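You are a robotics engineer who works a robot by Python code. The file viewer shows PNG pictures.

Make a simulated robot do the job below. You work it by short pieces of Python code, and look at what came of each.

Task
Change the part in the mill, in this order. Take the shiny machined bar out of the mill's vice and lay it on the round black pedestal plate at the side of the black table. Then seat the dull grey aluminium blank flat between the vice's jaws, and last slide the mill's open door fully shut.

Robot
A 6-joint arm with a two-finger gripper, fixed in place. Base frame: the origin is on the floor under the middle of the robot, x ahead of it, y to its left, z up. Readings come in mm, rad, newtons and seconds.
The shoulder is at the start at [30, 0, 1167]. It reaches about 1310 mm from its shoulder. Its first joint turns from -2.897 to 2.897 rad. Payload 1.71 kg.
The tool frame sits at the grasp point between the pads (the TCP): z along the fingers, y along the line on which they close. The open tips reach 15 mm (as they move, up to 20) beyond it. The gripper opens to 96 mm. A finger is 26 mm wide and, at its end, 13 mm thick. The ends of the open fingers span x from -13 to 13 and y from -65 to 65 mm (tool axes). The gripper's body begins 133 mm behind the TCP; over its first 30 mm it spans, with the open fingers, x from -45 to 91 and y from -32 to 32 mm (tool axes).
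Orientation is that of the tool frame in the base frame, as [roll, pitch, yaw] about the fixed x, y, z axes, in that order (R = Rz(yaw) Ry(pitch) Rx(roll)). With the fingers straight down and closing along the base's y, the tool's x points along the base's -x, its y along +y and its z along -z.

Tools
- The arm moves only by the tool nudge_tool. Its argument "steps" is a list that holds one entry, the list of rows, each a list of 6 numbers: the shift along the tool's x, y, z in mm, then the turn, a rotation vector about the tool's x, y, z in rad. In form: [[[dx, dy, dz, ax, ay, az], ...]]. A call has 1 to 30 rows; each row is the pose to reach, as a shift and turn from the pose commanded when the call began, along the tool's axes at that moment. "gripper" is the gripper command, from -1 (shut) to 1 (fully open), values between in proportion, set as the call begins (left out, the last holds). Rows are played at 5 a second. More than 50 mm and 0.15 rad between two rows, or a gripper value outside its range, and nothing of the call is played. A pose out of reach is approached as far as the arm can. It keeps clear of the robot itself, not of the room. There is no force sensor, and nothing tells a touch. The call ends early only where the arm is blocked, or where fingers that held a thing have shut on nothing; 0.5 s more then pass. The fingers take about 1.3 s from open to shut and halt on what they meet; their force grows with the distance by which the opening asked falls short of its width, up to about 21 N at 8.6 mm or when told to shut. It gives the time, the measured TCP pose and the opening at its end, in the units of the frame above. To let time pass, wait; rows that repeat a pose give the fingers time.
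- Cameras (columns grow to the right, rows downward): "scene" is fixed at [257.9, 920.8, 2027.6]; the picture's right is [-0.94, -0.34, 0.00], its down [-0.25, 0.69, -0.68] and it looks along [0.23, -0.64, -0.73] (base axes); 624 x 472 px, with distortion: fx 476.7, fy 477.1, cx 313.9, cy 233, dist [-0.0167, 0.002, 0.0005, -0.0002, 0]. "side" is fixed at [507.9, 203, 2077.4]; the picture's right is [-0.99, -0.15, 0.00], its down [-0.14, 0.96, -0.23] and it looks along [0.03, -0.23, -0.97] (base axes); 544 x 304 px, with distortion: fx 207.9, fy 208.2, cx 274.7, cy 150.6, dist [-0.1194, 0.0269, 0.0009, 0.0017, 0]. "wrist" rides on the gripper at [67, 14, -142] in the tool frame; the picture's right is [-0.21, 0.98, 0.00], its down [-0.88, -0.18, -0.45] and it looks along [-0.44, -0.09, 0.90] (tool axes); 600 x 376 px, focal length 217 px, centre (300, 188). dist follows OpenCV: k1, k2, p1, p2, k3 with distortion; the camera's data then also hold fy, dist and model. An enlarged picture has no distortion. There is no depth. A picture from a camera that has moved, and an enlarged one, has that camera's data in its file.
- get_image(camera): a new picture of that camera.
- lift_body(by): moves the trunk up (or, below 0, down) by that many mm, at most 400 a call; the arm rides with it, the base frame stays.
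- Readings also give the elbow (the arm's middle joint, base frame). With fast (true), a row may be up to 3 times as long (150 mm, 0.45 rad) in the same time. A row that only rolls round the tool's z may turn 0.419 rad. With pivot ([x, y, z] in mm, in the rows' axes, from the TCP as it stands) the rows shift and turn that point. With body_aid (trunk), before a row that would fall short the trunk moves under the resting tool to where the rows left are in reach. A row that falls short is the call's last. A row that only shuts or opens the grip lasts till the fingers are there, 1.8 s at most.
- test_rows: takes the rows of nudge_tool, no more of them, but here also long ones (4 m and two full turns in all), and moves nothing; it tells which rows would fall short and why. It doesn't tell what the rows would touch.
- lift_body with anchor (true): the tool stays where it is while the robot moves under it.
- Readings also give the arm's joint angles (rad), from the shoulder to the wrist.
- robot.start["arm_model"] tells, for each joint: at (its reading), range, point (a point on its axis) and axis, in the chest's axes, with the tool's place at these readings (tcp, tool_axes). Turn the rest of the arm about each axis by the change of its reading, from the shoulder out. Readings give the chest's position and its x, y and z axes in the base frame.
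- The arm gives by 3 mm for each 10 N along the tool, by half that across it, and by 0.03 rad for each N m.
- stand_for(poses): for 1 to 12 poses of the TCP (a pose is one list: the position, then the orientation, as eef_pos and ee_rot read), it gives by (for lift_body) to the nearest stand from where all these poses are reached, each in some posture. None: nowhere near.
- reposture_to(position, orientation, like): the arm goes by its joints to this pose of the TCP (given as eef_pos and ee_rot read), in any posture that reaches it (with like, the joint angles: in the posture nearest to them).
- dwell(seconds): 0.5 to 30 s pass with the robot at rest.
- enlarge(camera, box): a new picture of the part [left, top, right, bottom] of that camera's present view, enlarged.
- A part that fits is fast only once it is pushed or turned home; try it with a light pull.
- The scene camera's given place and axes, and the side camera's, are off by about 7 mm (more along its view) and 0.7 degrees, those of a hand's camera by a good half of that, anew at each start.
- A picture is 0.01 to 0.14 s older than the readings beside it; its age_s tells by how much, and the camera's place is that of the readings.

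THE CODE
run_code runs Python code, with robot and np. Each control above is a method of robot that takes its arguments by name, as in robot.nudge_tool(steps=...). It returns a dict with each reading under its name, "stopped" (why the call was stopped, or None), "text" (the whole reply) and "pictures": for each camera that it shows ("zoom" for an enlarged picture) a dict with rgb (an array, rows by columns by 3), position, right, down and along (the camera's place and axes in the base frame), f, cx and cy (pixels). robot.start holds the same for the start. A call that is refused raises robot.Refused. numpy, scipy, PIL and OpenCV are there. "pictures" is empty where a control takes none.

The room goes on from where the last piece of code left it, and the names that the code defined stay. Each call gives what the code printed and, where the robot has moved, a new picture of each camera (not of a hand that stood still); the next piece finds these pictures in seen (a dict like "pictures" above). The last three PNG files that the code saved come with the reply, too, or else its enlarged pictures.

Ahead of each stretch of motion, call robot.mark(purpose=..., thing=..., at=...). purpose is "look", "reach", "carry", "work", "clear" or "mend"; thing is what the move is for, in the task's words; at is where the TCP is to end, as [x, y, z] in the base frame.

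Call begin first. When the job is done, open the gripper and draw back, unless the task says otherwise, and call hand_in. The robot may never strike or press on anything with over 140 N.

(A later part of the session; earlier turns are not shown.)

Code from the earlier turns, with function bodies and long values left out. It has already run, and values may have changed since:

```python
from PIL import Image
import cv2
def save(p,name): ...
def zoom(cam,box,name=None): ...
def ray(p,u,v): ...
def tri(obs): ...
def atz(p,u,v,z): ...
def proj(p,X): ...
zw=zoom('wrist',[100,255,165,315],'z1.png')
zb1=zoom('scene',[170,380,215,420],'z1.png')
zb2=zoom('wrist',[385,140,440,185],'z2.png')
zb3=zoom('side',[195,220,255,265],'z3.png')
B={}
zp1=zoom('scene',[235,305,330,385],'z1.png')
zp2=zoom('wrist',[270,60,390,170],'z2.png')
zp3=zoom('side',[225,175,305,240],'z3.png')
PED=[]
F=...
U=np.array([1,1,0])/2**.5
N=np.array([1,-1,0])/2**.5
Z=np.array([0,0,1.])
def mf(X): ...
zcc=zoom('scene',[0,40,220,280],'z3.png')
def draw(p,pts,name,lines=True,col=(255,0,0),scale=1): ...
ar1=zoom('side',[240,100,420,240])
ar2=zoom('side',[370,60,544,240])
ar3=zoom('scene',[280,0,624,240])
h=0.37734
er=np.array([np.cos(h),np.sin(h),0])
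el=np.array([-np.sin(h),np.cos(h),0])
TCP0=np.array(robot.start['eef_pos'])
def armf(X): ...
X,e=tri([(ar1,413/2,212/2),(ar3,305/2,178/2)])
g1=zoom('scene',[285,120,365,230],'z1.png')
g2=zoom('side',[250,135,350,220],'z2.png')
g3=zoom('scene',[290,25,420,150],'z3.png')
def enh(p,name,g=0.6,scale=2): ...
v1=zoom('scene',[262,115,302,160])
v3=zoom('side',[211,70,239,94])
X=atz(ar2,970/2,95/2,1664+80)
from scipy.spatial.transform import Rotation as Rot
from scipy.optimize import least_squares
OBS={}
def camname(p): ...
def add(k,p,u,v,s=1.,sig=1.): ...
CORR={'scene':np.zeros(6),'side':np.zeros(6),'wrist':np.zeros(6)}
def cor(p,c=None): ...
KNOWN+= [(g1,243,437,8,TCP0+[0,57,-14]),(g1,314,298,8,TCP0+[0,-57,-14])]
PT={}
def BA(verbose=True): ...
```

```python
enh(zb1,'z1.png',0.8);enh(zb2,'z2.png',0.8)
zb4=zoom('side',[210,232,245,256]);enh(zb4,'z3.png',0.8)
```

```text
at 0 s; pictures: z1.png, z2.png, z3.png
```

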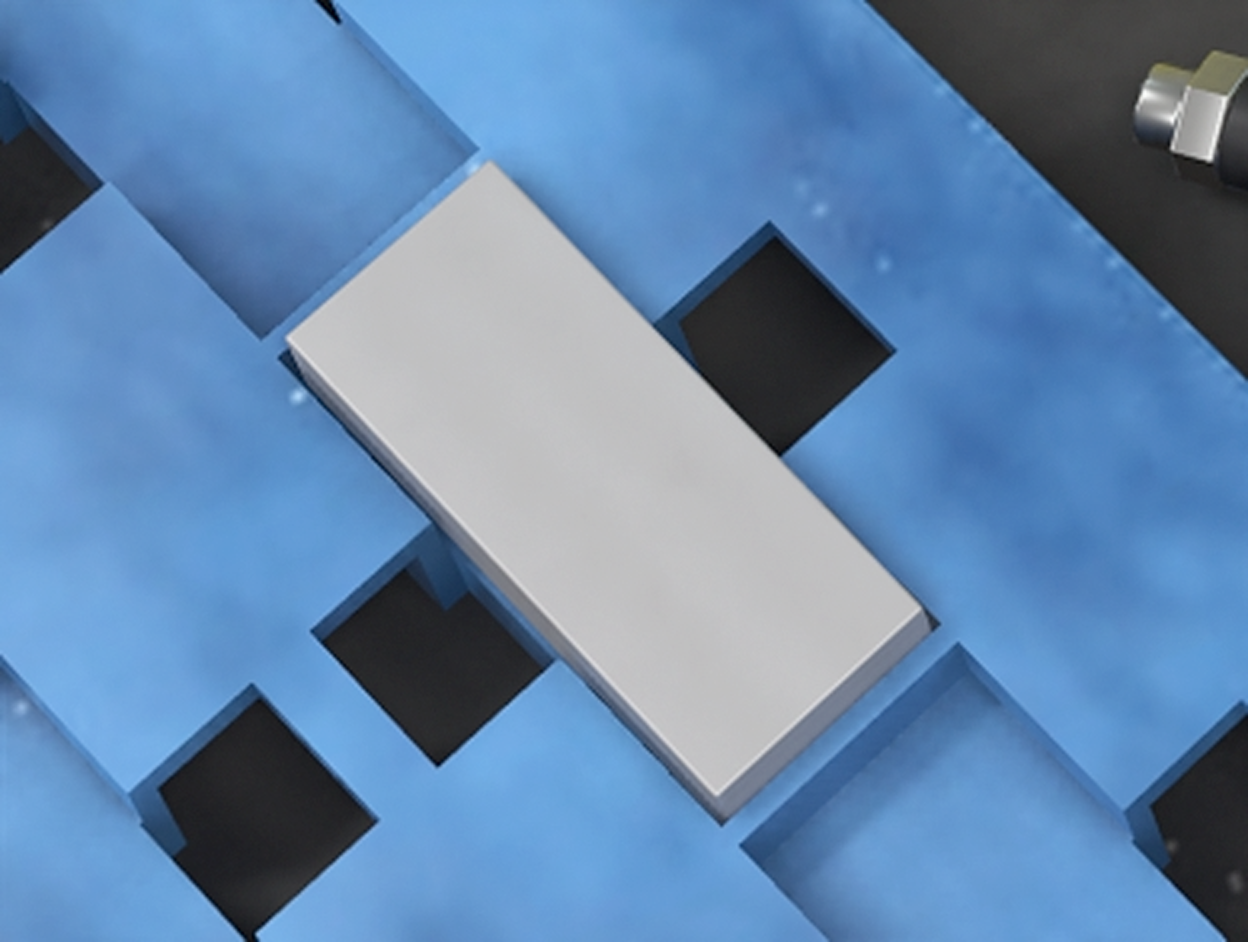

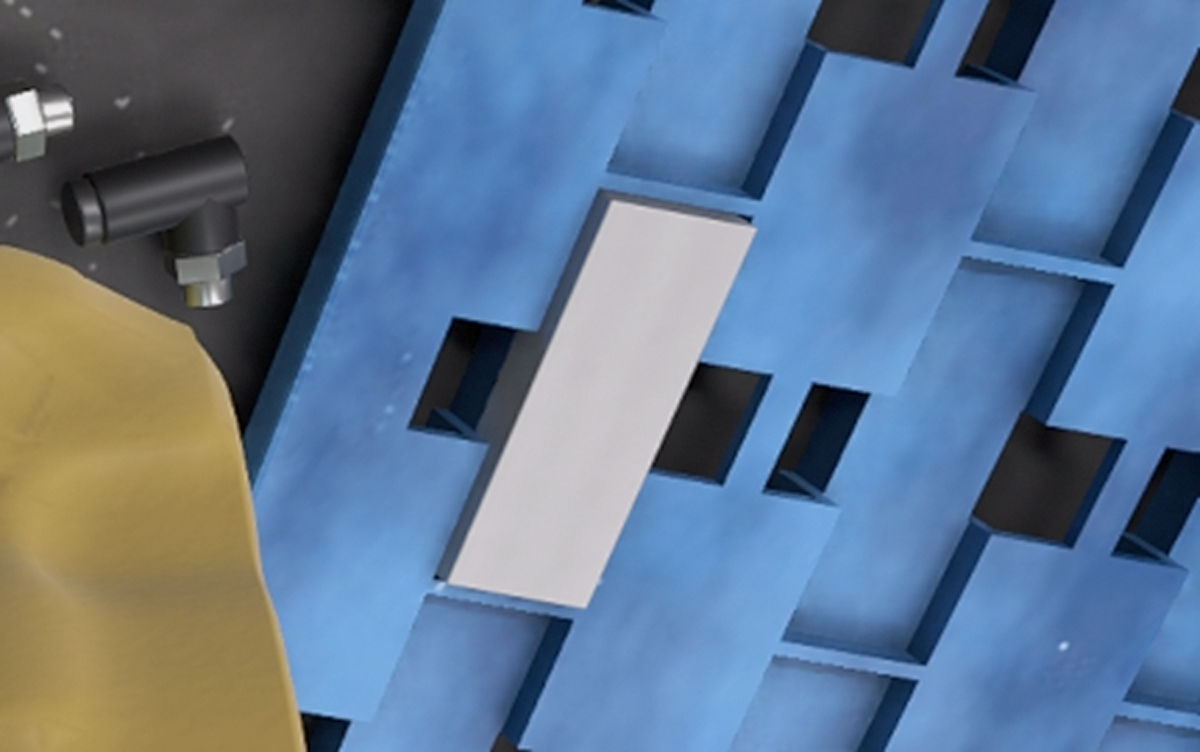

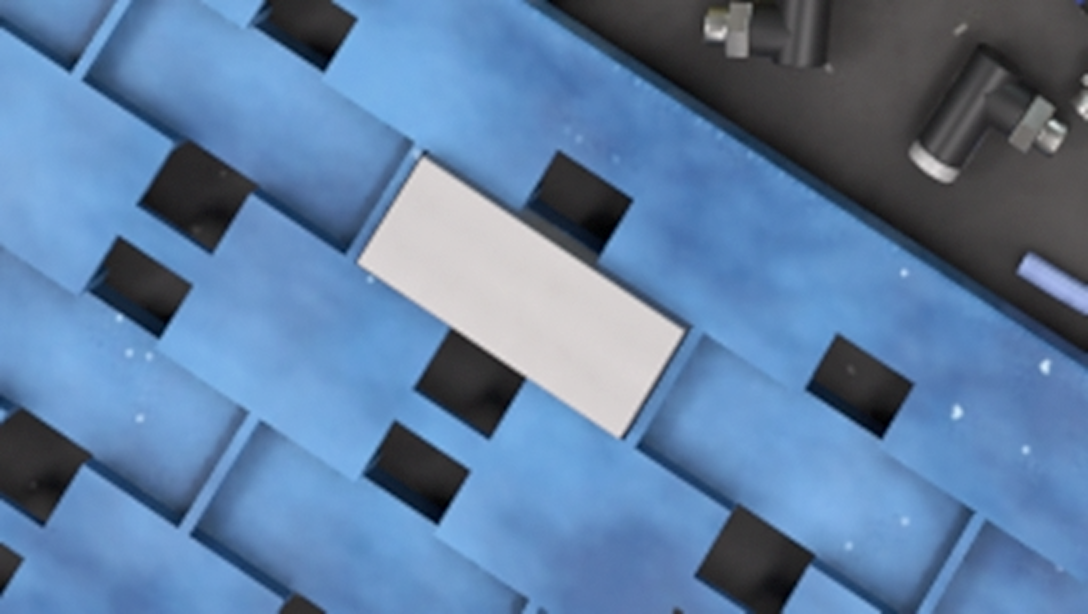

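```python
for k,(a,b,c) in {'slotA1':((770,221),(408,429),(558,150)),'slotA2':((897,351),(453,317),(634,200)),'slotB1':((310,632),(723,485),(414,387)),'slotB2':((437,768),(773,375),(489,438)),
 'slotC1':((252,683),(763,491),(395,421)),'slotC2':((379,820),(813,383),(471,471)),'pkN1':((959,642),(608,170),(704,335)),'pkN2':((739,845),(760,198),(637,448)),'pkF1':((480,149),(426,594),(413,143)),'pkF2':((262,339),(572,619),(346,255))}.items():
    add(k,zb1,*a,2,1.5);add(k,zb2,*b,2,1);add(k,zb4,*c,2,1.5)
    X,e=tri([(cor(p),u,v) for p,u,v,s in OBS[k]]);PT[k]=X;print(k,X,np.round(e,2))
bc=np.mean([PT[k] for k in B],0);bl=(PT['+x-y']-PT['-x-y']+PT['+x+y']-PT['-x+y']);bl[2]=0;bl/=np.linalg.norm(bl);bw=np.cross(Z,bl)
def bf(X): d=X-bc;return np.array([d@bl,d@bw,d[2]])
for k in ['slotA1','slotA2','slotB1','slotB2','slotC1','pkN1','pkN2','pkF1','pkF2']+list(B): print(k,bf(PT[k]))
def drop(p,X,u,v):
    r=least_squares(lambda d:proj(cor(p),X-[0,0,d[0]])-[u,v],[5.]);return r.x[0],r.fun
print('pocket depth',drop(zb2,PT['pkN2'],741/2,192/2),drop(zb1,PT['pkN1'],963/2,674/2))
print(bc,np.degrees(np.arctan2(bl[1],bl[0])))
```

```text
slotA1 [763.091 475.158 752.43 ] [0.19 0.72 0.57]
slotA2 [741.132 484.151 751.96 ] [0.24 0.77 0.59]
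slotB1 [788.747 537.367 751.469] [0.23 0.54 0.6 ]
slotB2 [766.869 546.377 751.222] [0.18 0.5  0.35]
slotC1 [791.616 545.355 752.131] [0.12 0.61 0.66]
slotC2 [769.819 554.22  751.838] [0.18 0.73 0.57]
pkN1 [716.673 513.167 752.671] [0.08 0.66 0.61]
pkN2 [728.901 542.577 751.715] [0.3  0.56 0.73]
pkF1 [800.75  478.984 751.926] [0.32 0.76 0.7 ]
pkF2 [812.739 508.441 751.519] [0.05 0.75 0.73]
slotA1 [ 11.796 -33.172  -3.666]
slotA2 [-11.933 -33.116  -4.137]
slotB1 [12.12  34.119 -4.627]
slotB2 [-11.54   34.22   -4.875]
slotC1 [11.768 42.599 -3.966]
pkN1 [-45.522 -15.456  -3.425]
pkN2 [-45.277  16.394  -4.381]
pkF1 [ 45.238 -15.438  -4.17 ]
pkF2 [45.244 16.365 -4.577]
+x-y [ 40.444 -14.94    0.153]
-x-y [-40.552 -14.836   0.042]
-x+y [-40.621  14.836  -0.094]
+x+y [40.729 14.94  -0.1  ]
pocket depth (np.float64(6.928729011664488), array([ 1.807, -3.115])) (np.float64(8.244358385356064), array([ 3.374, -1.352]))
[764.664 510.33  756.096] -22.13607738847482
at 0 s; pictures: none, as the robot has not moved
```

```python
f1=zoom('scene',[295,170,345,230]);enh(f1,'z1.png',0.8)
f2=zoom('wrist',[195,172,275,242]);enh(f2,'z2.png',0.8)
f3=zoom('wrist',[335,145,415,215]);enh(f3,'z3.png',0.8)
```

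```text
at 0 s; pictures: z1.png, z2.png, z3.png
```

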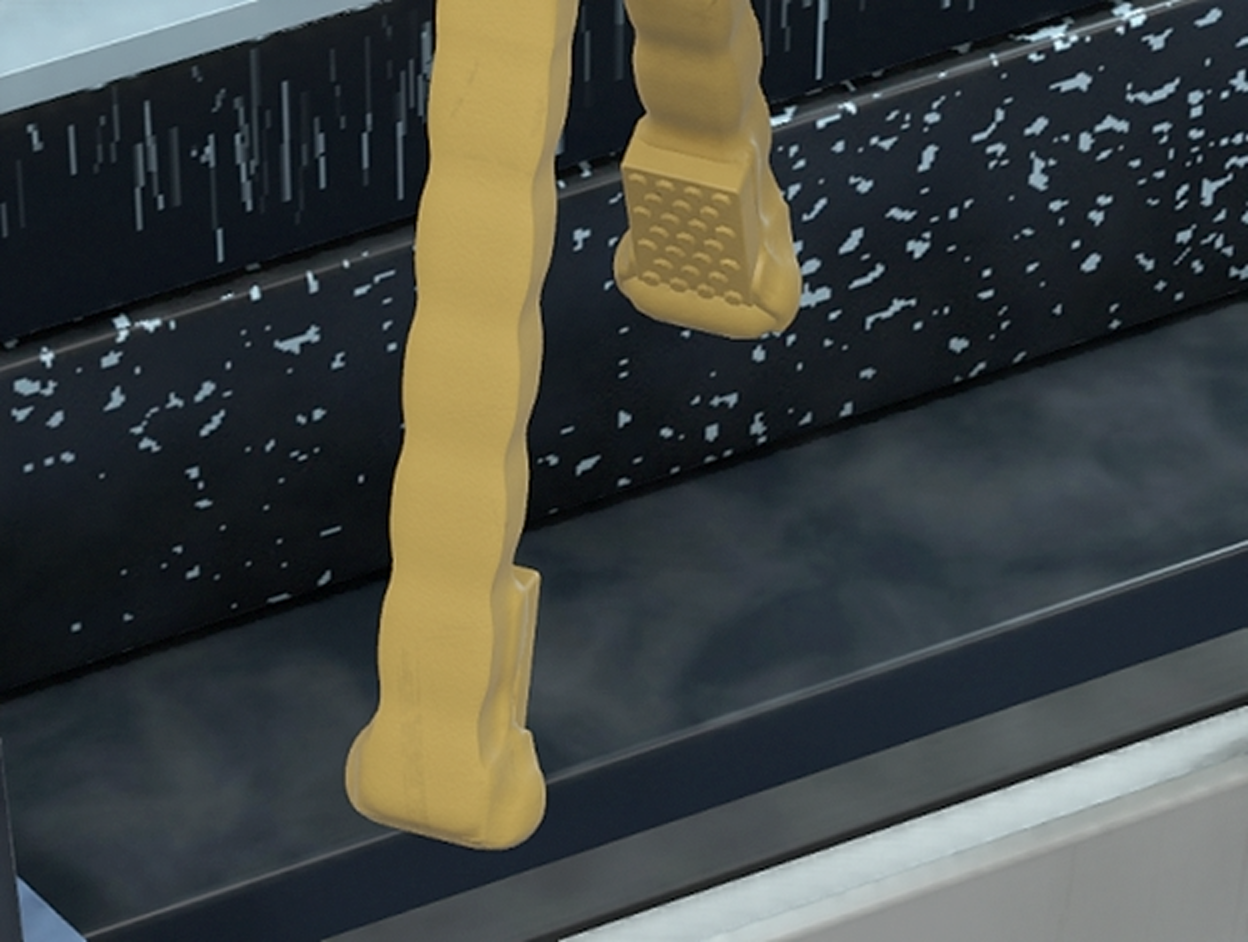

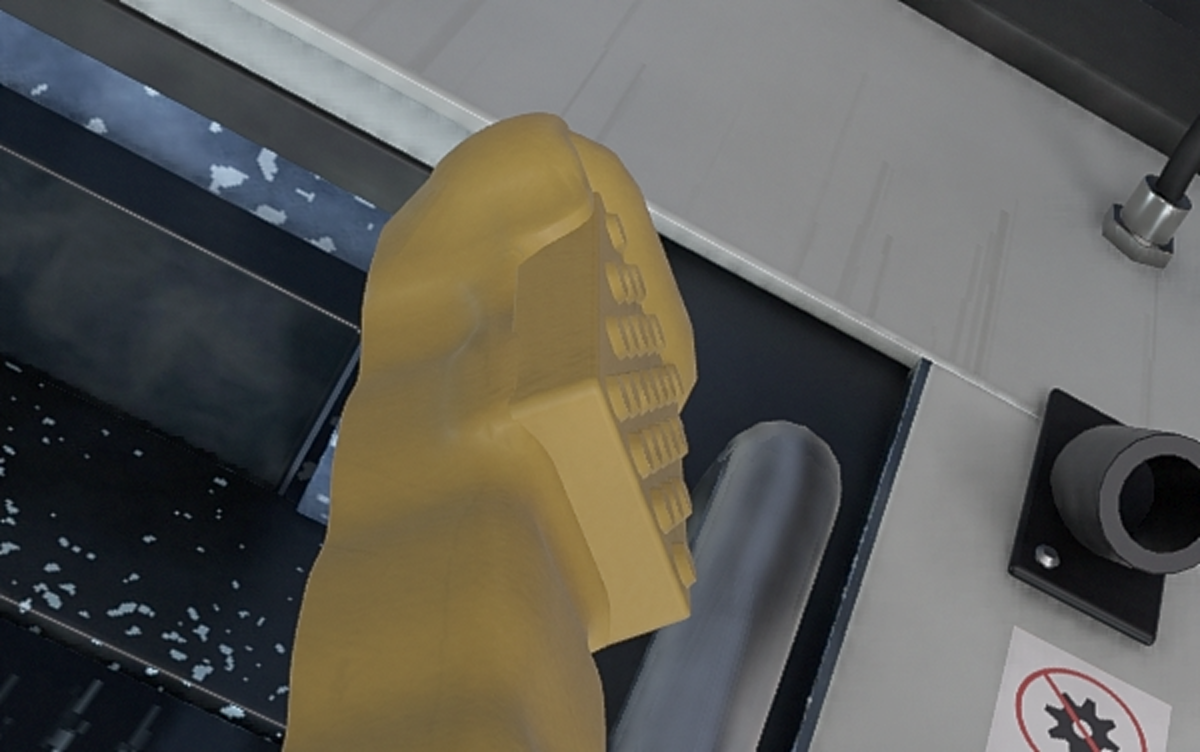

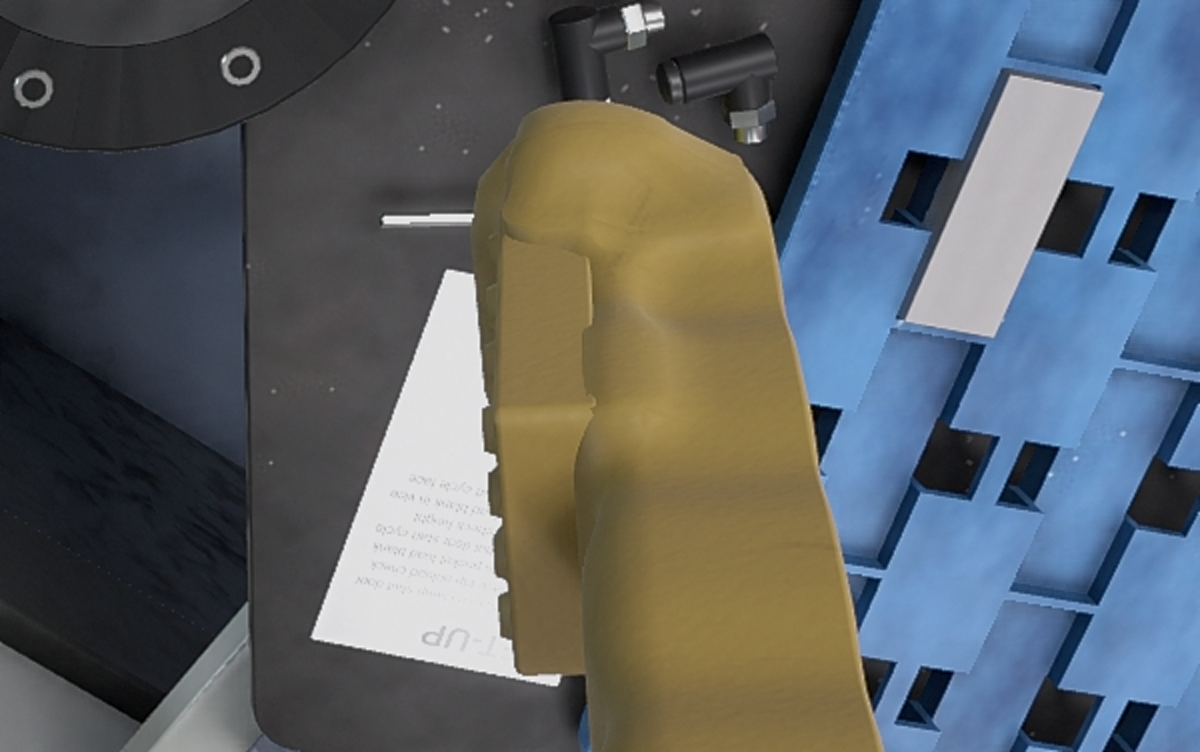

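```python
def Rof(r): return Rot.from_euler('xyz',r['ee_rot']).as_matrix()
R0=Rof(robot.start)
def tf0(X): return R0.T@(X-TCP0)
for k,(a,b) in {'top-x':((623,168),(690,617)),'top+x':((739,191),(597,378)),'bot+x':((754,305),(598,193))}.items():
    X,e=tri([(cor(f1),a[0]/2,a[1]/2),(cor(f2),b[0]/2,b[1]/2)]);print(k,tf0(X),e)
def solvepad(c):
    def res(x):
        w,yt,zt,yb,zb,dy=x;r=[]
        for p,uv,X in [(f2,(690,617),(-w,-yt,zt)),(f2,(597,378),(w,-yt,zt)),(f2,(598,193),(w,-yb,zb)),(f3,(516,671),(-w,yt,zt)),(f3,(497,407),(w,yt,zt)),(f3,(503,238),(w,yb,zb))]:
            r+=list(proj(cor(p,c),TCP0+R0@(np.array(X)+[0,dy,0]))-np.array(uv)/2)
        return r
    s=least_squares(res,[9,45,-20,50,8,0]);return s.x,s.fun
print(solvepad(np.zeros(6)));print(solvepad(CORR['wrist']))
def M2B(u,n,z): return u*U+n*N+z*Z
def Rbar(fwd,side=0):
    # closing along U, leaning forward by fwd (deg), wrist to +U by side
    Rb=np.stack([-N,U,-Z],1)
    Rb=Rot.from_rotvec(-U*np.radians(fwd)).as_matrix()@Rb
    return Rot.from_rotvec(-N*np.radians(side)).as_matrix()@Rb
print(Rbar(45,5),np.linalg.det(Rbar(45)))
AX=np.array([49,-1.2,0]);EDGE=M2B(155,600,0)
def clear(p,R):
    w=p-252*R[:,2];d=w-AX;d[2]=0;r=np.linalg.norm(d);d/=r;l=np.cross(Z,d)
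    return round(-(EDGE-AX)@l-81,1),round(r),np.round(mf(w))
for fw in (0,20,30,45,55,60):
    for sd in (0,5,15):
        R=Rbar(fw,sd);p=M2B(335,970,978)
        print(fw,sd,clear(p,R))
print(robot.stand_for(poses=[list(M2B(335,970,978))+list(Rot.from_matrix(Rbar(50)).as_euler('xyz'))])['text'])
```

```text
top-x [-11.318 -40.41  -23.624] [0.7113066064583958, 0.7113066064583162]
top+x [  6.454 -40.138 -24.316] [0.44196099032399094, 0.44196099032424296]
bot+x [  6.202 -48.524   4.377] [0.7625655459701127, 0.7625655459699487]
(array([  8.315,  38.887, -31.499,  45.378,  -7.964,   0.574]), array([ 0.87 , -0.979, -0.381,  0.192,  0.62 ,  6.675,  1.279,  0.454,
       -0.57 ,  0.285, -1.818, -6.326]))
(array([  8.404,  39.361, -28.884,  45.98 ,  -4.931,   1.123]), array([ 0.502, -1.303, -0.599, -0.202,  1.084,  6.433,  1.249,  0.879,
       -0.821,  0.531, -1.305, -6.073]))
[[-0.544  0.704  0.456]
 [ 0.456  0.704 -0.544]
 [-0.704 -0.087 -0.704]] 0.9999999999999998
0 0 (np.float64(-23.2), 982, array([ 335.,  970., 1230.]))
0 5 (np.float64(-11.1), 989, array([ 357.,  970., 1229.]))
0 15 (np.float64(12.2), 1004, array([ 400.,  970., 1221.]))
20 0 (np.float64(-6.3), 900, array([ 335.,  884., 1215.]))
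20 5 (np.float64(5.9), 907, array([ 356.,  884., 1214.]))
20 15 (np.float64(29.4), 923, array([ 396.,  884., 1207.]))
30 0 (np.float64(2.5), 863, array([ 335.,  844., 1196.]))
30 5 (np.float64(14.2), 870, array([ 354.,  844., 1195.]))
30 15 (np.float64(36.5), 884, array([ 391.,  844., 1189.]))
45 0 (np.float64(15.3), 814, array([ 335.,  792., 1156.]))
45 5 (np.float64(25.3), 820, array([ 351.,  792., 1156.]))
45 15 (np.float64(44.4), 832, array([ 381.,  792., 1150.]))
55 0 (np.float64(22.8), 788, array([ 335.,  764., 1123.]))
55 5 (np.float64(31.1), 793, array([ 348.,  764., 1122.]))
55 15 (np.float64(47.2), 803, array([ 372.,  764., 1118.]))
60 0 (np.float64(26.1), 777, array([ 335.,  752., 1104.]))
60 5 (np.float64(33.4), 781, array([ 346.,  752., 1104.]))
60 15 (np.float64(47.6), 790, array([ 368.,  752., 1100.]))
by: 0.0
at 0 s; pictures: scene, wrist, side
```

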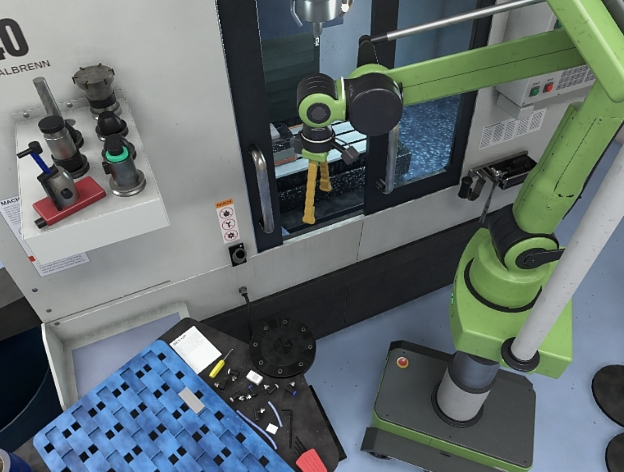

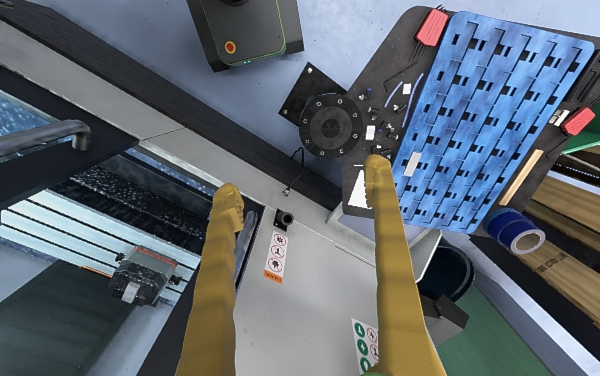

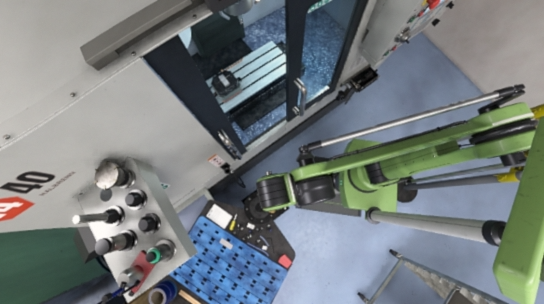

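```python
def Rt(head,fwd,side=0):
    # tool points toward heading (deg, base), leaning fwd from straight down; camera on the lower side
    a=np.radians(head);f=np.array([np.cos(a),np.sin(a),0]);l=np.cross(Z,f)
    Rb=np.stack([-f,l,-Z],1)
    Rb=Rot.from_rotvec(-l*np.radians(fwd)).as_matrix()@Rb
    return Rot.from_rotvec(-f*np.radians(side)).as_matrix()@Rb
def pose(p,R): return [float(x) for x in list(p)+list(Rot.from_matrix(R).as_euler('xyz'))]
PS={'bar':pose(M2B(335,963,984),Rt(-45,55)),'ped':pose([596,263,765],Rt(-45,55)),'ped2':pose([596,263,765],Rt(-22,55)),
'blank':pose(bc+[0,0,10],Rt(-22,30)),'vice':pose(M2B(342,970,978),Rt(-135,30)),'viceup':pose(M2B(342,970,1030),Rt(-135,30)),
'h0':pose(M2B(525,530,1080),Rt(-45,60)),'h1':pose(M2B(212,530,1080),Rt(-45,60))}
for k,v in PS.items(): print(k,robot.stand_for(poses=[v])['text'])
print(robot.stand_for(poses=[v for k,v in PS.items() if k!='ped2'])['text'])
sh=zoom('side',[60,140,220,304],'z1.png')
save(zcc,'z2.png')
```

```text
bar by: 0.0
ped by: -200.0
ped2 by: -300.0
blank by: 0.0
vice by: None
viceup by: None
h0 by: 0.0
h1 by: 0.0
by: None
at 0 s; pictures: scene, wrist, side, z1.png, z2.png
```

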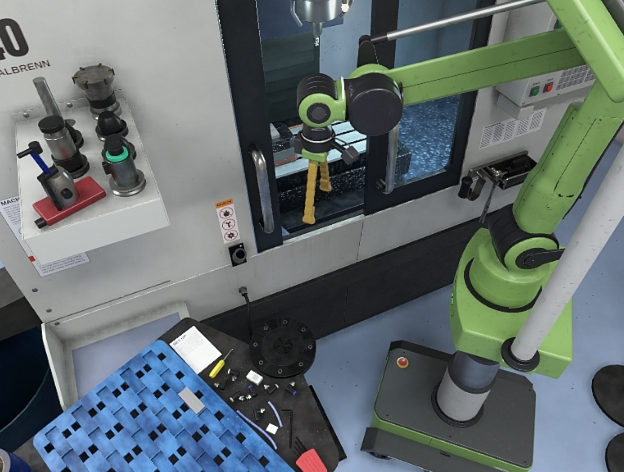

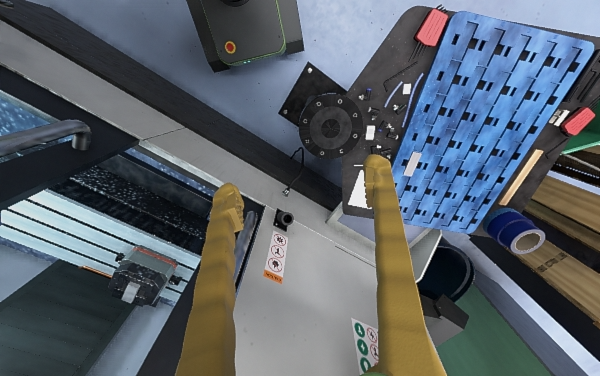

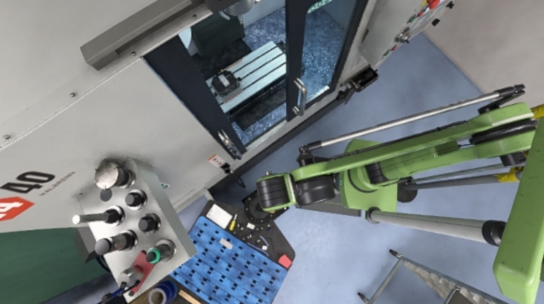

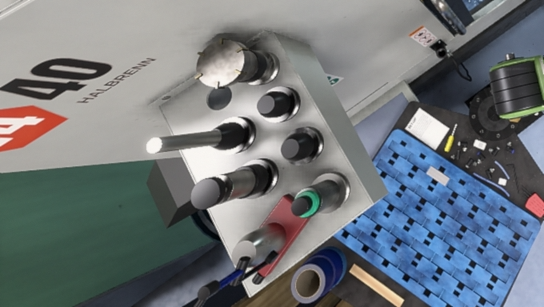

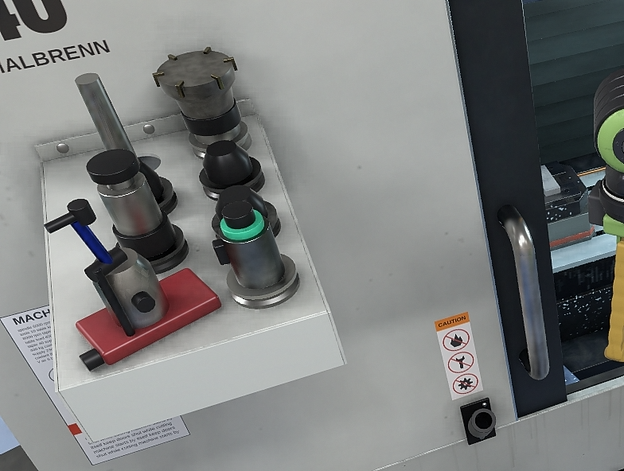

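```python
for a,b in [((328,313),(370,206)),((346,364),(388,193)),((257,110),(275,37))]:
    X,e=tri([(cor(zcc),*a),(cor(sh),*b)]);print('shelf',X,mf(X),np.round(e,1))
def sf(*ps):
    return robot.stand_for(poses=list(ps))['by']
for th in (0,10,15,20,25,30,45):
    row=[]
    for sd in (0,5,10,15):
        R=Rt(-135,th,sd);p=M2B(342,970,978)
        row.append((sd,clear(p,R)[:2],sf(pose(p,R))))
    print(th,row)
```

```text
shelf [ 737.719  416.377 1436.05 ] [ 816.069  227.223 1436.05 ] [1.4 1.4]
shelf [ 736.361  413.531 1364.494] [ 813.097  228.275 1364.494] [0.4 0.4]
shelf [ 990.52   155.721 1448.099] [ 810.515  590.292 1448.099] [2.6 2.6]
0 [(0, (np.float64(-19.3), 984), 0.0), (5, (np.float64(-23.2), 1005), None), (10, (np.float64(-27.0), 1026), None), (15, (np.float64(-30.5), 1046), None)]
10 [(0, (np.float64(4.5), 999), None), (5, (np.float64(0.3), 1019), None), (10, (np.float64(-3.8), 1039), None), (15, (np.float64(-7.7), 1059), None)]
15 [(0, (np.float64(15.9), 1006), None), (5, (np.float64(11.6), 1026), None), (10, (np.float64(7.4), 1046), None), (15, (np.float64(3.4), 1065), None)]
20 [(0, (np.float64(26.8), 1014), None), (5, (np.float64(22.4), 1033), None), (10, (np.float64(18.2), 1052), None), (15, (np.float64(14.2), 1071), None)]
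25 [(0, (np.float64(37.2), 1022), None), (5, (np.float64(32.8), 1041), None), (10, (np.float64(28.6), 1059), None), (15, (np.float64(24.6), 1077), None)]
30 [(0, (np.float64(46.9), 1030), None), (5, (np.float64(42.6), 1048), None), (10, (np.float64(38.5), 1065), None), (15, (np.float64(34.5), 1082), None)]
45 [(0, (np.float64(72.1), 1054), None), (5, (np.float64(68.4), 1067), None), (10, (np.float64(64.7), 1081), None), (15, (np.float64(61.3), 1095), None)]
at 0 s; pictures: scene, wrist, side
```

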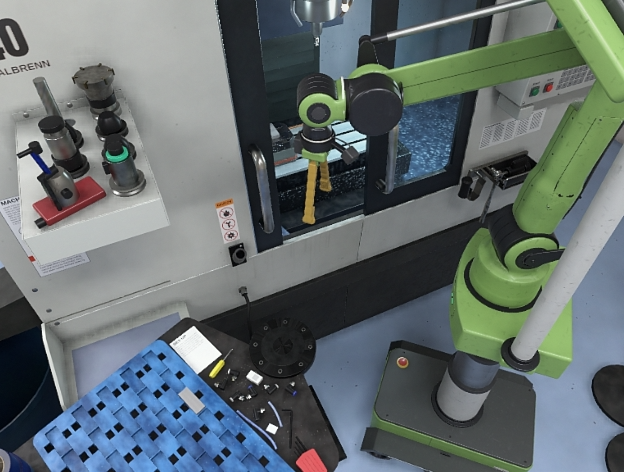

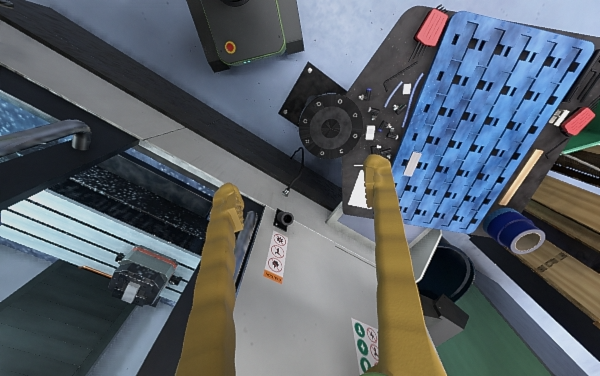

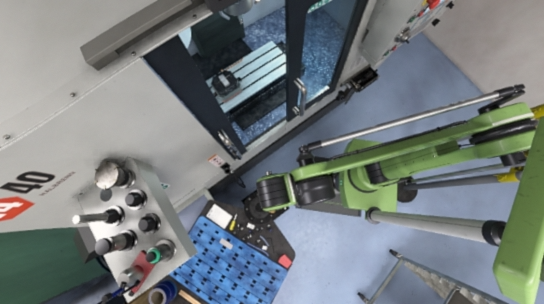

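```python
CMD=[TCP0.copy(),R0.copy()]
def torows(path):
    p0,Rr=CMD
    return [[float(x) for x in list(Rr.T@(p-p0))+list(Rot.from_matrix(Rr.T@R).as_rotvec())] for p,R in path]
def test(path):
    return robot.test_rows(steps=[torows(path)])
for th,sd in ((0,0),(10,0),(15,0),(20,0),(30,0),(20,-5),(20,-10),(30,-10),(15,-5)):
    R=Rt(-135,th,sd);p=M2B(342,970,978)
    r=test([(M2B(342,600,1050),Rt(-90,th,sd)),(p,R)])
    print(th,sd,clear(p,R),r['text'])
```

```text
0 0 (np.float64(-19.3), 984, array([ 342.,  970., 1230.])) every row is in reach
10 0 (np.float64(4.5), 999, array([ 386.,  970., 1226.])) every row is in reach
15 0 (np.float64(15.9), 1006, array([ 407.,  970., 1221.])) every row is in reach
20 0 (np.float64(26.8), 1014, array([ 428.,  970., 1215.])) every row is in reach
30 0 (np.float64(46.9), 1030, array([ 468.,  970., 1196.])) every row is in reach
20 -5 (np.float64(31.4), 995, array([ 428.,  949., 1214.])) every row is in reach
20 -10 (np.float64(36.1), 977, array([ 428.,  929., 1211.])) every row is in reach
30 -10 (np.float64(56.0), 996, array([ 468.,  932., 1193.])) every row is in reach
15 -5 (np.float64(20.5), 987, array([ 407.,  949., 1220.])) every row is in reach
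at 0 s; pictures: scene, wrist, side
```

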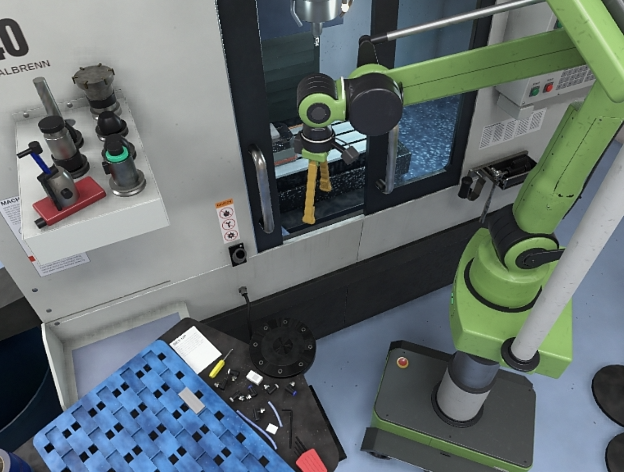

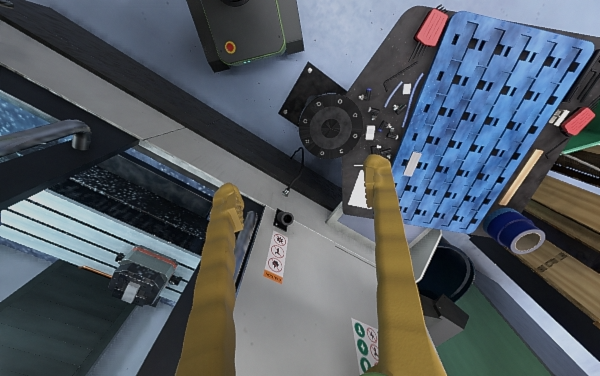

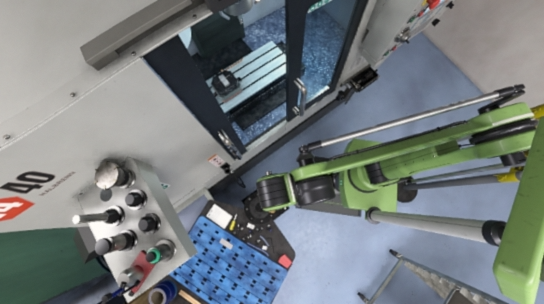

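```python
for th,sd,z in ((35,0,978),(40,0,978),(45,0,978),(25,0,1030),(30,0,1030)):
    R=Rt(-135,th,sd);p=M2B(342,970,z)
    r=test([(M2B(342,600,1050),Rt(-90,th,sd)),(p,R)])
    print(th,sd,z,clear(p,R),r['text'])
for fw in (45,55):
  for hd in (-22,-45,-60,-75,-90):
    R=Rt(hd,fw);p=np.array([596,263,765.])
    r=test([(p+[0,0,150],R),(p,R)])
    print(fw,hd,clear(p,R)[1:],r['text'])
```

```text
35 0 978 (np.float64(56.0), 1038, array([ 487.,  970., 1184.])) every row is in reach
40 0 978 (np.float64(64.4), 1046, array([ 504.,  970., 1171.])) would fall short: row 2 (row 2: joint 2 at its end (1 is at the shoulder); short by 7.0 mm and 0.017 rad; no clear posture reaches the last pose from here; it does with the tool turned by [0.052, -0.454, 0.244] rad about the base axes; with body_aid the robot looks for a place from which the rows are in reach)
45 0 978 (np.float64(72.1), 1054, array([ 520.,  970., 1156.])) would fall short: row 2 (row 2: joint 2 at its end (1 is at the shoulder); short by 15.0 mm and 0.035 rad; no clear posture reaches the last pose from here; it does with the tool turned by [0.07, -0.454, 0.262] rad about the base axes; with body_aid the robot looks for a place from which the rows are in reach)
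25 0 1030 (np.float64(37.2), 1022, array([ 448.,  970., 1258.])) every row is in reach
30 0 1030 (np.float64(46.9), 1030, array([ 468.,  970., 1248.])) every row is in reach
45 -22 (505, array([538.,  71., 943.])) would fall short: row 1, 2 (row 1: joint 3 at its end (1 is at the shoulder); short by 11.0 mm and 0.017 rad; the last pose is in reach with the trunk moved by -200.0 mm; with body_aid the robot looks for a place from which the rows are in reach)
45 -45 (574, array([607.,  57., 943.])) would fall short: row 2 (row 2: joint 3 at its end (1 is at the shoulder); short by 95.0 mm and 0.0 rad; the last pose is in reach with the trunk moved by -100.0 mm; with body_aid the robot looks for a place from which the rows are in reach)
45 -60 (620, array([654.,  63., 943.])) would fall short: row 2 (row 2: joint 3 at its end (1 is at the shoulder); short by 28.0 mm and 0.0 rad; the last pose is in reach with the trunk moved by -50.0 mm; with body_aid the robot looks for a place from which the rows are in reach)
45 -75 (664, array([697.,  81., 943.])) every row is in reach
45 -90 (704, array([733., 109., 943.])) every row is in reach
55 -22 (493, array([527.,  45., 910.])) would fall short: row 1, 2 (row 1: joint 3 at its end (1 is at the shoulder); short by 43.0 mm and 0.122 rad; the last pose is in reach with the trunk moved by -250.0 mm; with body_aid the robot looks for a place from which the rows are in reach)
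55 -45 (574, array([607.,  29., 910.])) would fall short: row 2 (row 2: joint 3 at its end (1 is at the shoulder); short by 132.0 mm and 0.0 rad; the last pose is in reach with the trunk moved by -150.0 mm; with body_aid the robot looks for a place from which the rows are in reach)
55 -60 (627, array([661.,  36., 910.])) would fall short: row 2 (row 2: joint 3 at its end (1 is at the shoulder); short by 48.0 mm and 0.0 rad; the last pose is in reach with the trunk moved by -100.0 mm; with body_aid the robot looks for a place from which the rows are in reach)
55 -75 (677, array([711.,  57., 910.])) every row is in reach
55 -90 (722, array([753.,  90., 910.])) would fall short: row 1, 2 (row 1: joint 5 at its end (1 is at the shoulder); short by 42.0 mm and 0.209 rad; no clear posture reaches the last pose from here; it does with the tool turned by [0.262, 0.0, 0.0] rad about the base axes; with body_aid the robot looks for a place from which the rows are in reach)
at 0 s; pictures: scene, wrist, side
```

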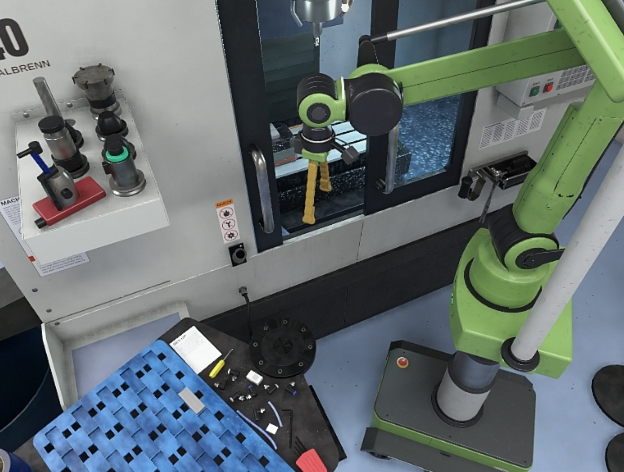

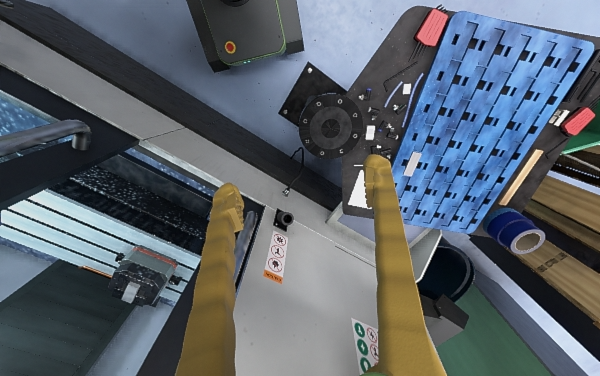

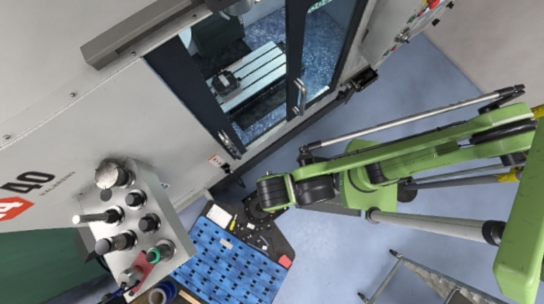

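```python
from scipy.spatial.transform import Slerp
from scipy.ndimage import gaussian_filter1d
def mkpath(wps,vmax=42.,wmax=0.12,acc=12.,blend=25.,vend=None,start=None):
    W=[tuple(start or CMD)]+[(np.array(p,float),R) for p,R in wps]
    L=[0]
    for (a,Ra),(b,Rb) in zip(W,W[1:]):
        L.append(L[-1]+max(np.linalg.norm(b-a),Rot.from_matrix(Ra.T@Rb).magnitude()*vmax/wmax,1e-3))
    L=np.array(L);n=max(int(L[-1]*2),20);s=np.linspace(0,L[-1],n+1)
    Pp=np.stack([np.interp(s,L,[w[0][i] for w in W]) for i in range(3)],1)
    Q=Slerp(L,Rot.from_matrix([w[1] for w in W]))(s).as_quat()
    for i in range(1,len(Q)):
        if Q[i]@Q[i-1]<0: Q[i]=-Q[i]
    if len(W)>2 and blend>0:
        A=np.hstack([Pp,Q]);E=np.vstack([2*A[0]-A[:0:-1],A,2*A[-1]-A[-2::-1]])
        A=gaussian_filter1d(E,blend/(s[1]-s[0]),axis=0)[n:2*n+1];Pp,Q=A[:,:3],A[:,3:]
    dec=vend or acc
    sm=(s[1:]+s[:-1])/2
    v=np.minimum(vmax,np.minimum(np.sqrt(2*acc*sm),np.sqrt(2*dec*(L[-1]-sm))))
    t=np.concatenate([[0],np.cumsum(np.diff(s)/v)]);k=int(np.ceil(t[-1]))
    out=[]
    for ti in np.linspace(0,t[-1],k+1)[1:]:
        p=np.array([np.interp(ti,t,Pp[:,i]) for i in range(3)]);q=np.array([np.interp(ti,t,Q[:,i]) for i in range(4)])
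        out.append((p,Rot.from_quat(q).as_matrix()))
    out[-1]=W[-1]
    return out
LAST=[robot.start];LOG=[]
def play(path,gripper=None,**kw):
    assert len(path)<=30,len(path)
    a=dict(steps=[torows(path)],**kw)
    if gripper is not None: a['gripper']=float(gripper)
    r=robot.nudge_tool(**a);LAST[0]=r;LOG.append(r)
    CMD[0],CMD[1]=path[-1][0].copy(),path[-1][1].copy()
    print(r['text']);print('stopped',r['stopped'],'err',np.array(r['eef_pos'])-CMD[0],Rot.from_matrix(CMD[1].T@Rof(r)).as_rotvec(),'mf',mf(np.array(r['eef_pos'])))
    return r
def grip(mm): return mm/48.-1
RB=Rt(-45,52)
path=mkpath([(M2B(370,420,1190),Rt(-35,35)),(M2B(338,570,1125),RB)])
print(len(path),test(path)['text'])
for p,R in path: print(np.round(mf(p)),clear(p,R))
robot.mark(purpose='reach',thing='shiny machined bar',at=[float(x) for x in M2B(335,963,984)])
r=play(path,gripper=grip(58))
```

```text
15 every row is in reach
[ 490.  238. 1294.] (np.float64(386.9), 497, array([ 488.,  235., 1546.]))
[ 483.  249. 1288.] (np.float64(382.0), 487, array([ 477.,  238., 1540.]))
[ 471.  267. 1278.] (np.float64(373.9), 473, array([ 459.,  242., 1528.]))
[ 455.  291. 1264.] (np.float64(362.4), 455, array([ 437.,  247., 1511.]))
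[ 439.  316. 1250.] (np.float64(349.8), 439, array([ 415.,  252., 1492.]))
[ 422.  341. 1235.] (np.float64(336.6), 424, array([ 395.,  258., 1472.]))
[ 406.  366. 1221.] (np.float64(322.6), 412, array([ 377.,  263., 1449.]))
[ 389.  391. 1207.] (np.float64(307.9), 403, array([ 361.,  270., 1426.]))
[ 374.  418. 1192.] (np.float64(291.8), 398, array([ 349.,  279., 1400.]))
[ 364.  451. 1177.] (np.float64(272.8), 404, array([ 343.,  296., 1374.]))
[ 356.  487. 1161.] (np.float64(252.7), 416, array([ 340.,  317., 1346.]))
[ 348.  522. 1146.] (np.float64(233.6), 431, array([ 339.,  339., 1319.]))
[ 343.  548. 1135.] (np.float64(219.6), 442, array([ 338.,  356., 1298.]))
[ 339.  564. 1128.] (np.float64(211.2), 450, array([ 338.,  367., 1285.]))
[ 338.  570. 1125.] (np.float64(208.1), 453, array([ 338.,  371., 1280.]))
clock: 4.0
eef_pos: [641.0, -162.5, 1125.3]
ee_rot: [-3.133, 0.905, 2.361]
finger_gap: 57.9
joint angles: [0.047, 0.159, 0.0, 2.505, -0.719, 0.941, 0.986]
elbow: [111.4, -3.9, 1661.3]
joints allow a turn about the tool's z of: [1.92, -3.84]
trunk travel left (down, up): [-334.0, 56.0]
chest position: [18.9, -1.3, 1167.5]
chest axes: [[0.9999, 0.0002, -0.0155], [-0.0002, 1.0, 0.0], [0.0155, 0.0, 0.9999]]
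stopped None err [-1.053  1.549  0.3  ] [ 0.005  0.003 -0.003] mf [ 338.351  568.16  1125.3  ]
at 4 s; pictures: scene, wrist, side
```

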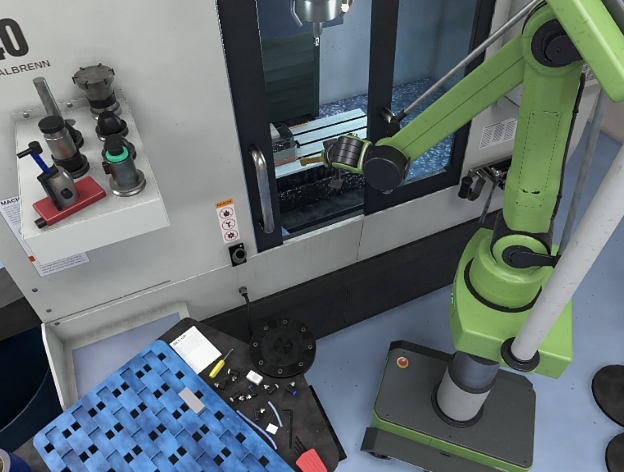

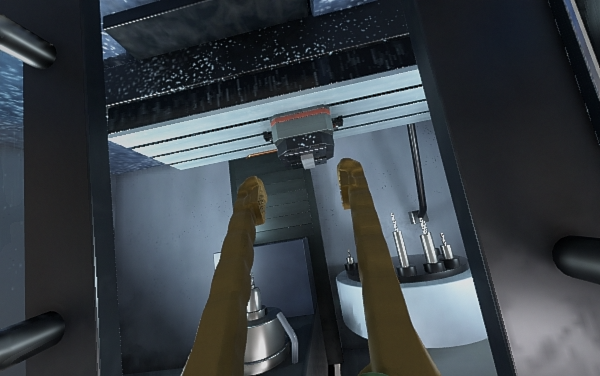

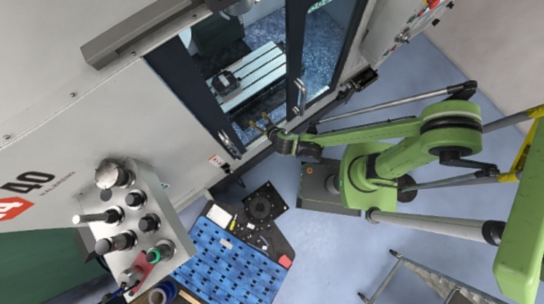

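```python
W1=seen['wrist'];r1=LAST[0]
w1v=zoom('wrist',[265,115,345,175]);enh(w1v,'z1.png',0.7)
w1c=zoom('wrist',[320,110,520,360]);enh(w1c,'z2.png',0.7)
enh(W1,'z3.png',0.6)
for k in ['bNL','bNR','bFL','bFR','bbNL','bbNR','njFL','njFR','fjFL','fjFR','sNL','sNR']: print(k,2*proj(cor(w1v),PT[k]))
```

```text
bNL [560.503 555.99 ]
bNR [708.501 526.048]
bFL [604.617 671.164]
bFR [734.989 644.803]
bbNL [551.483 498.061]
bbNR [697.43  466.827]
njFL [362.744 498.278]
njFR [870.487 392.474]
fjFL [428.649 616.081]
fjFR [874.336 527.115]
sNL [486.154 511.274]
sNR [762.576 453.366]
at 4 s; pictures: z1.png, z2.png, z3.png
```

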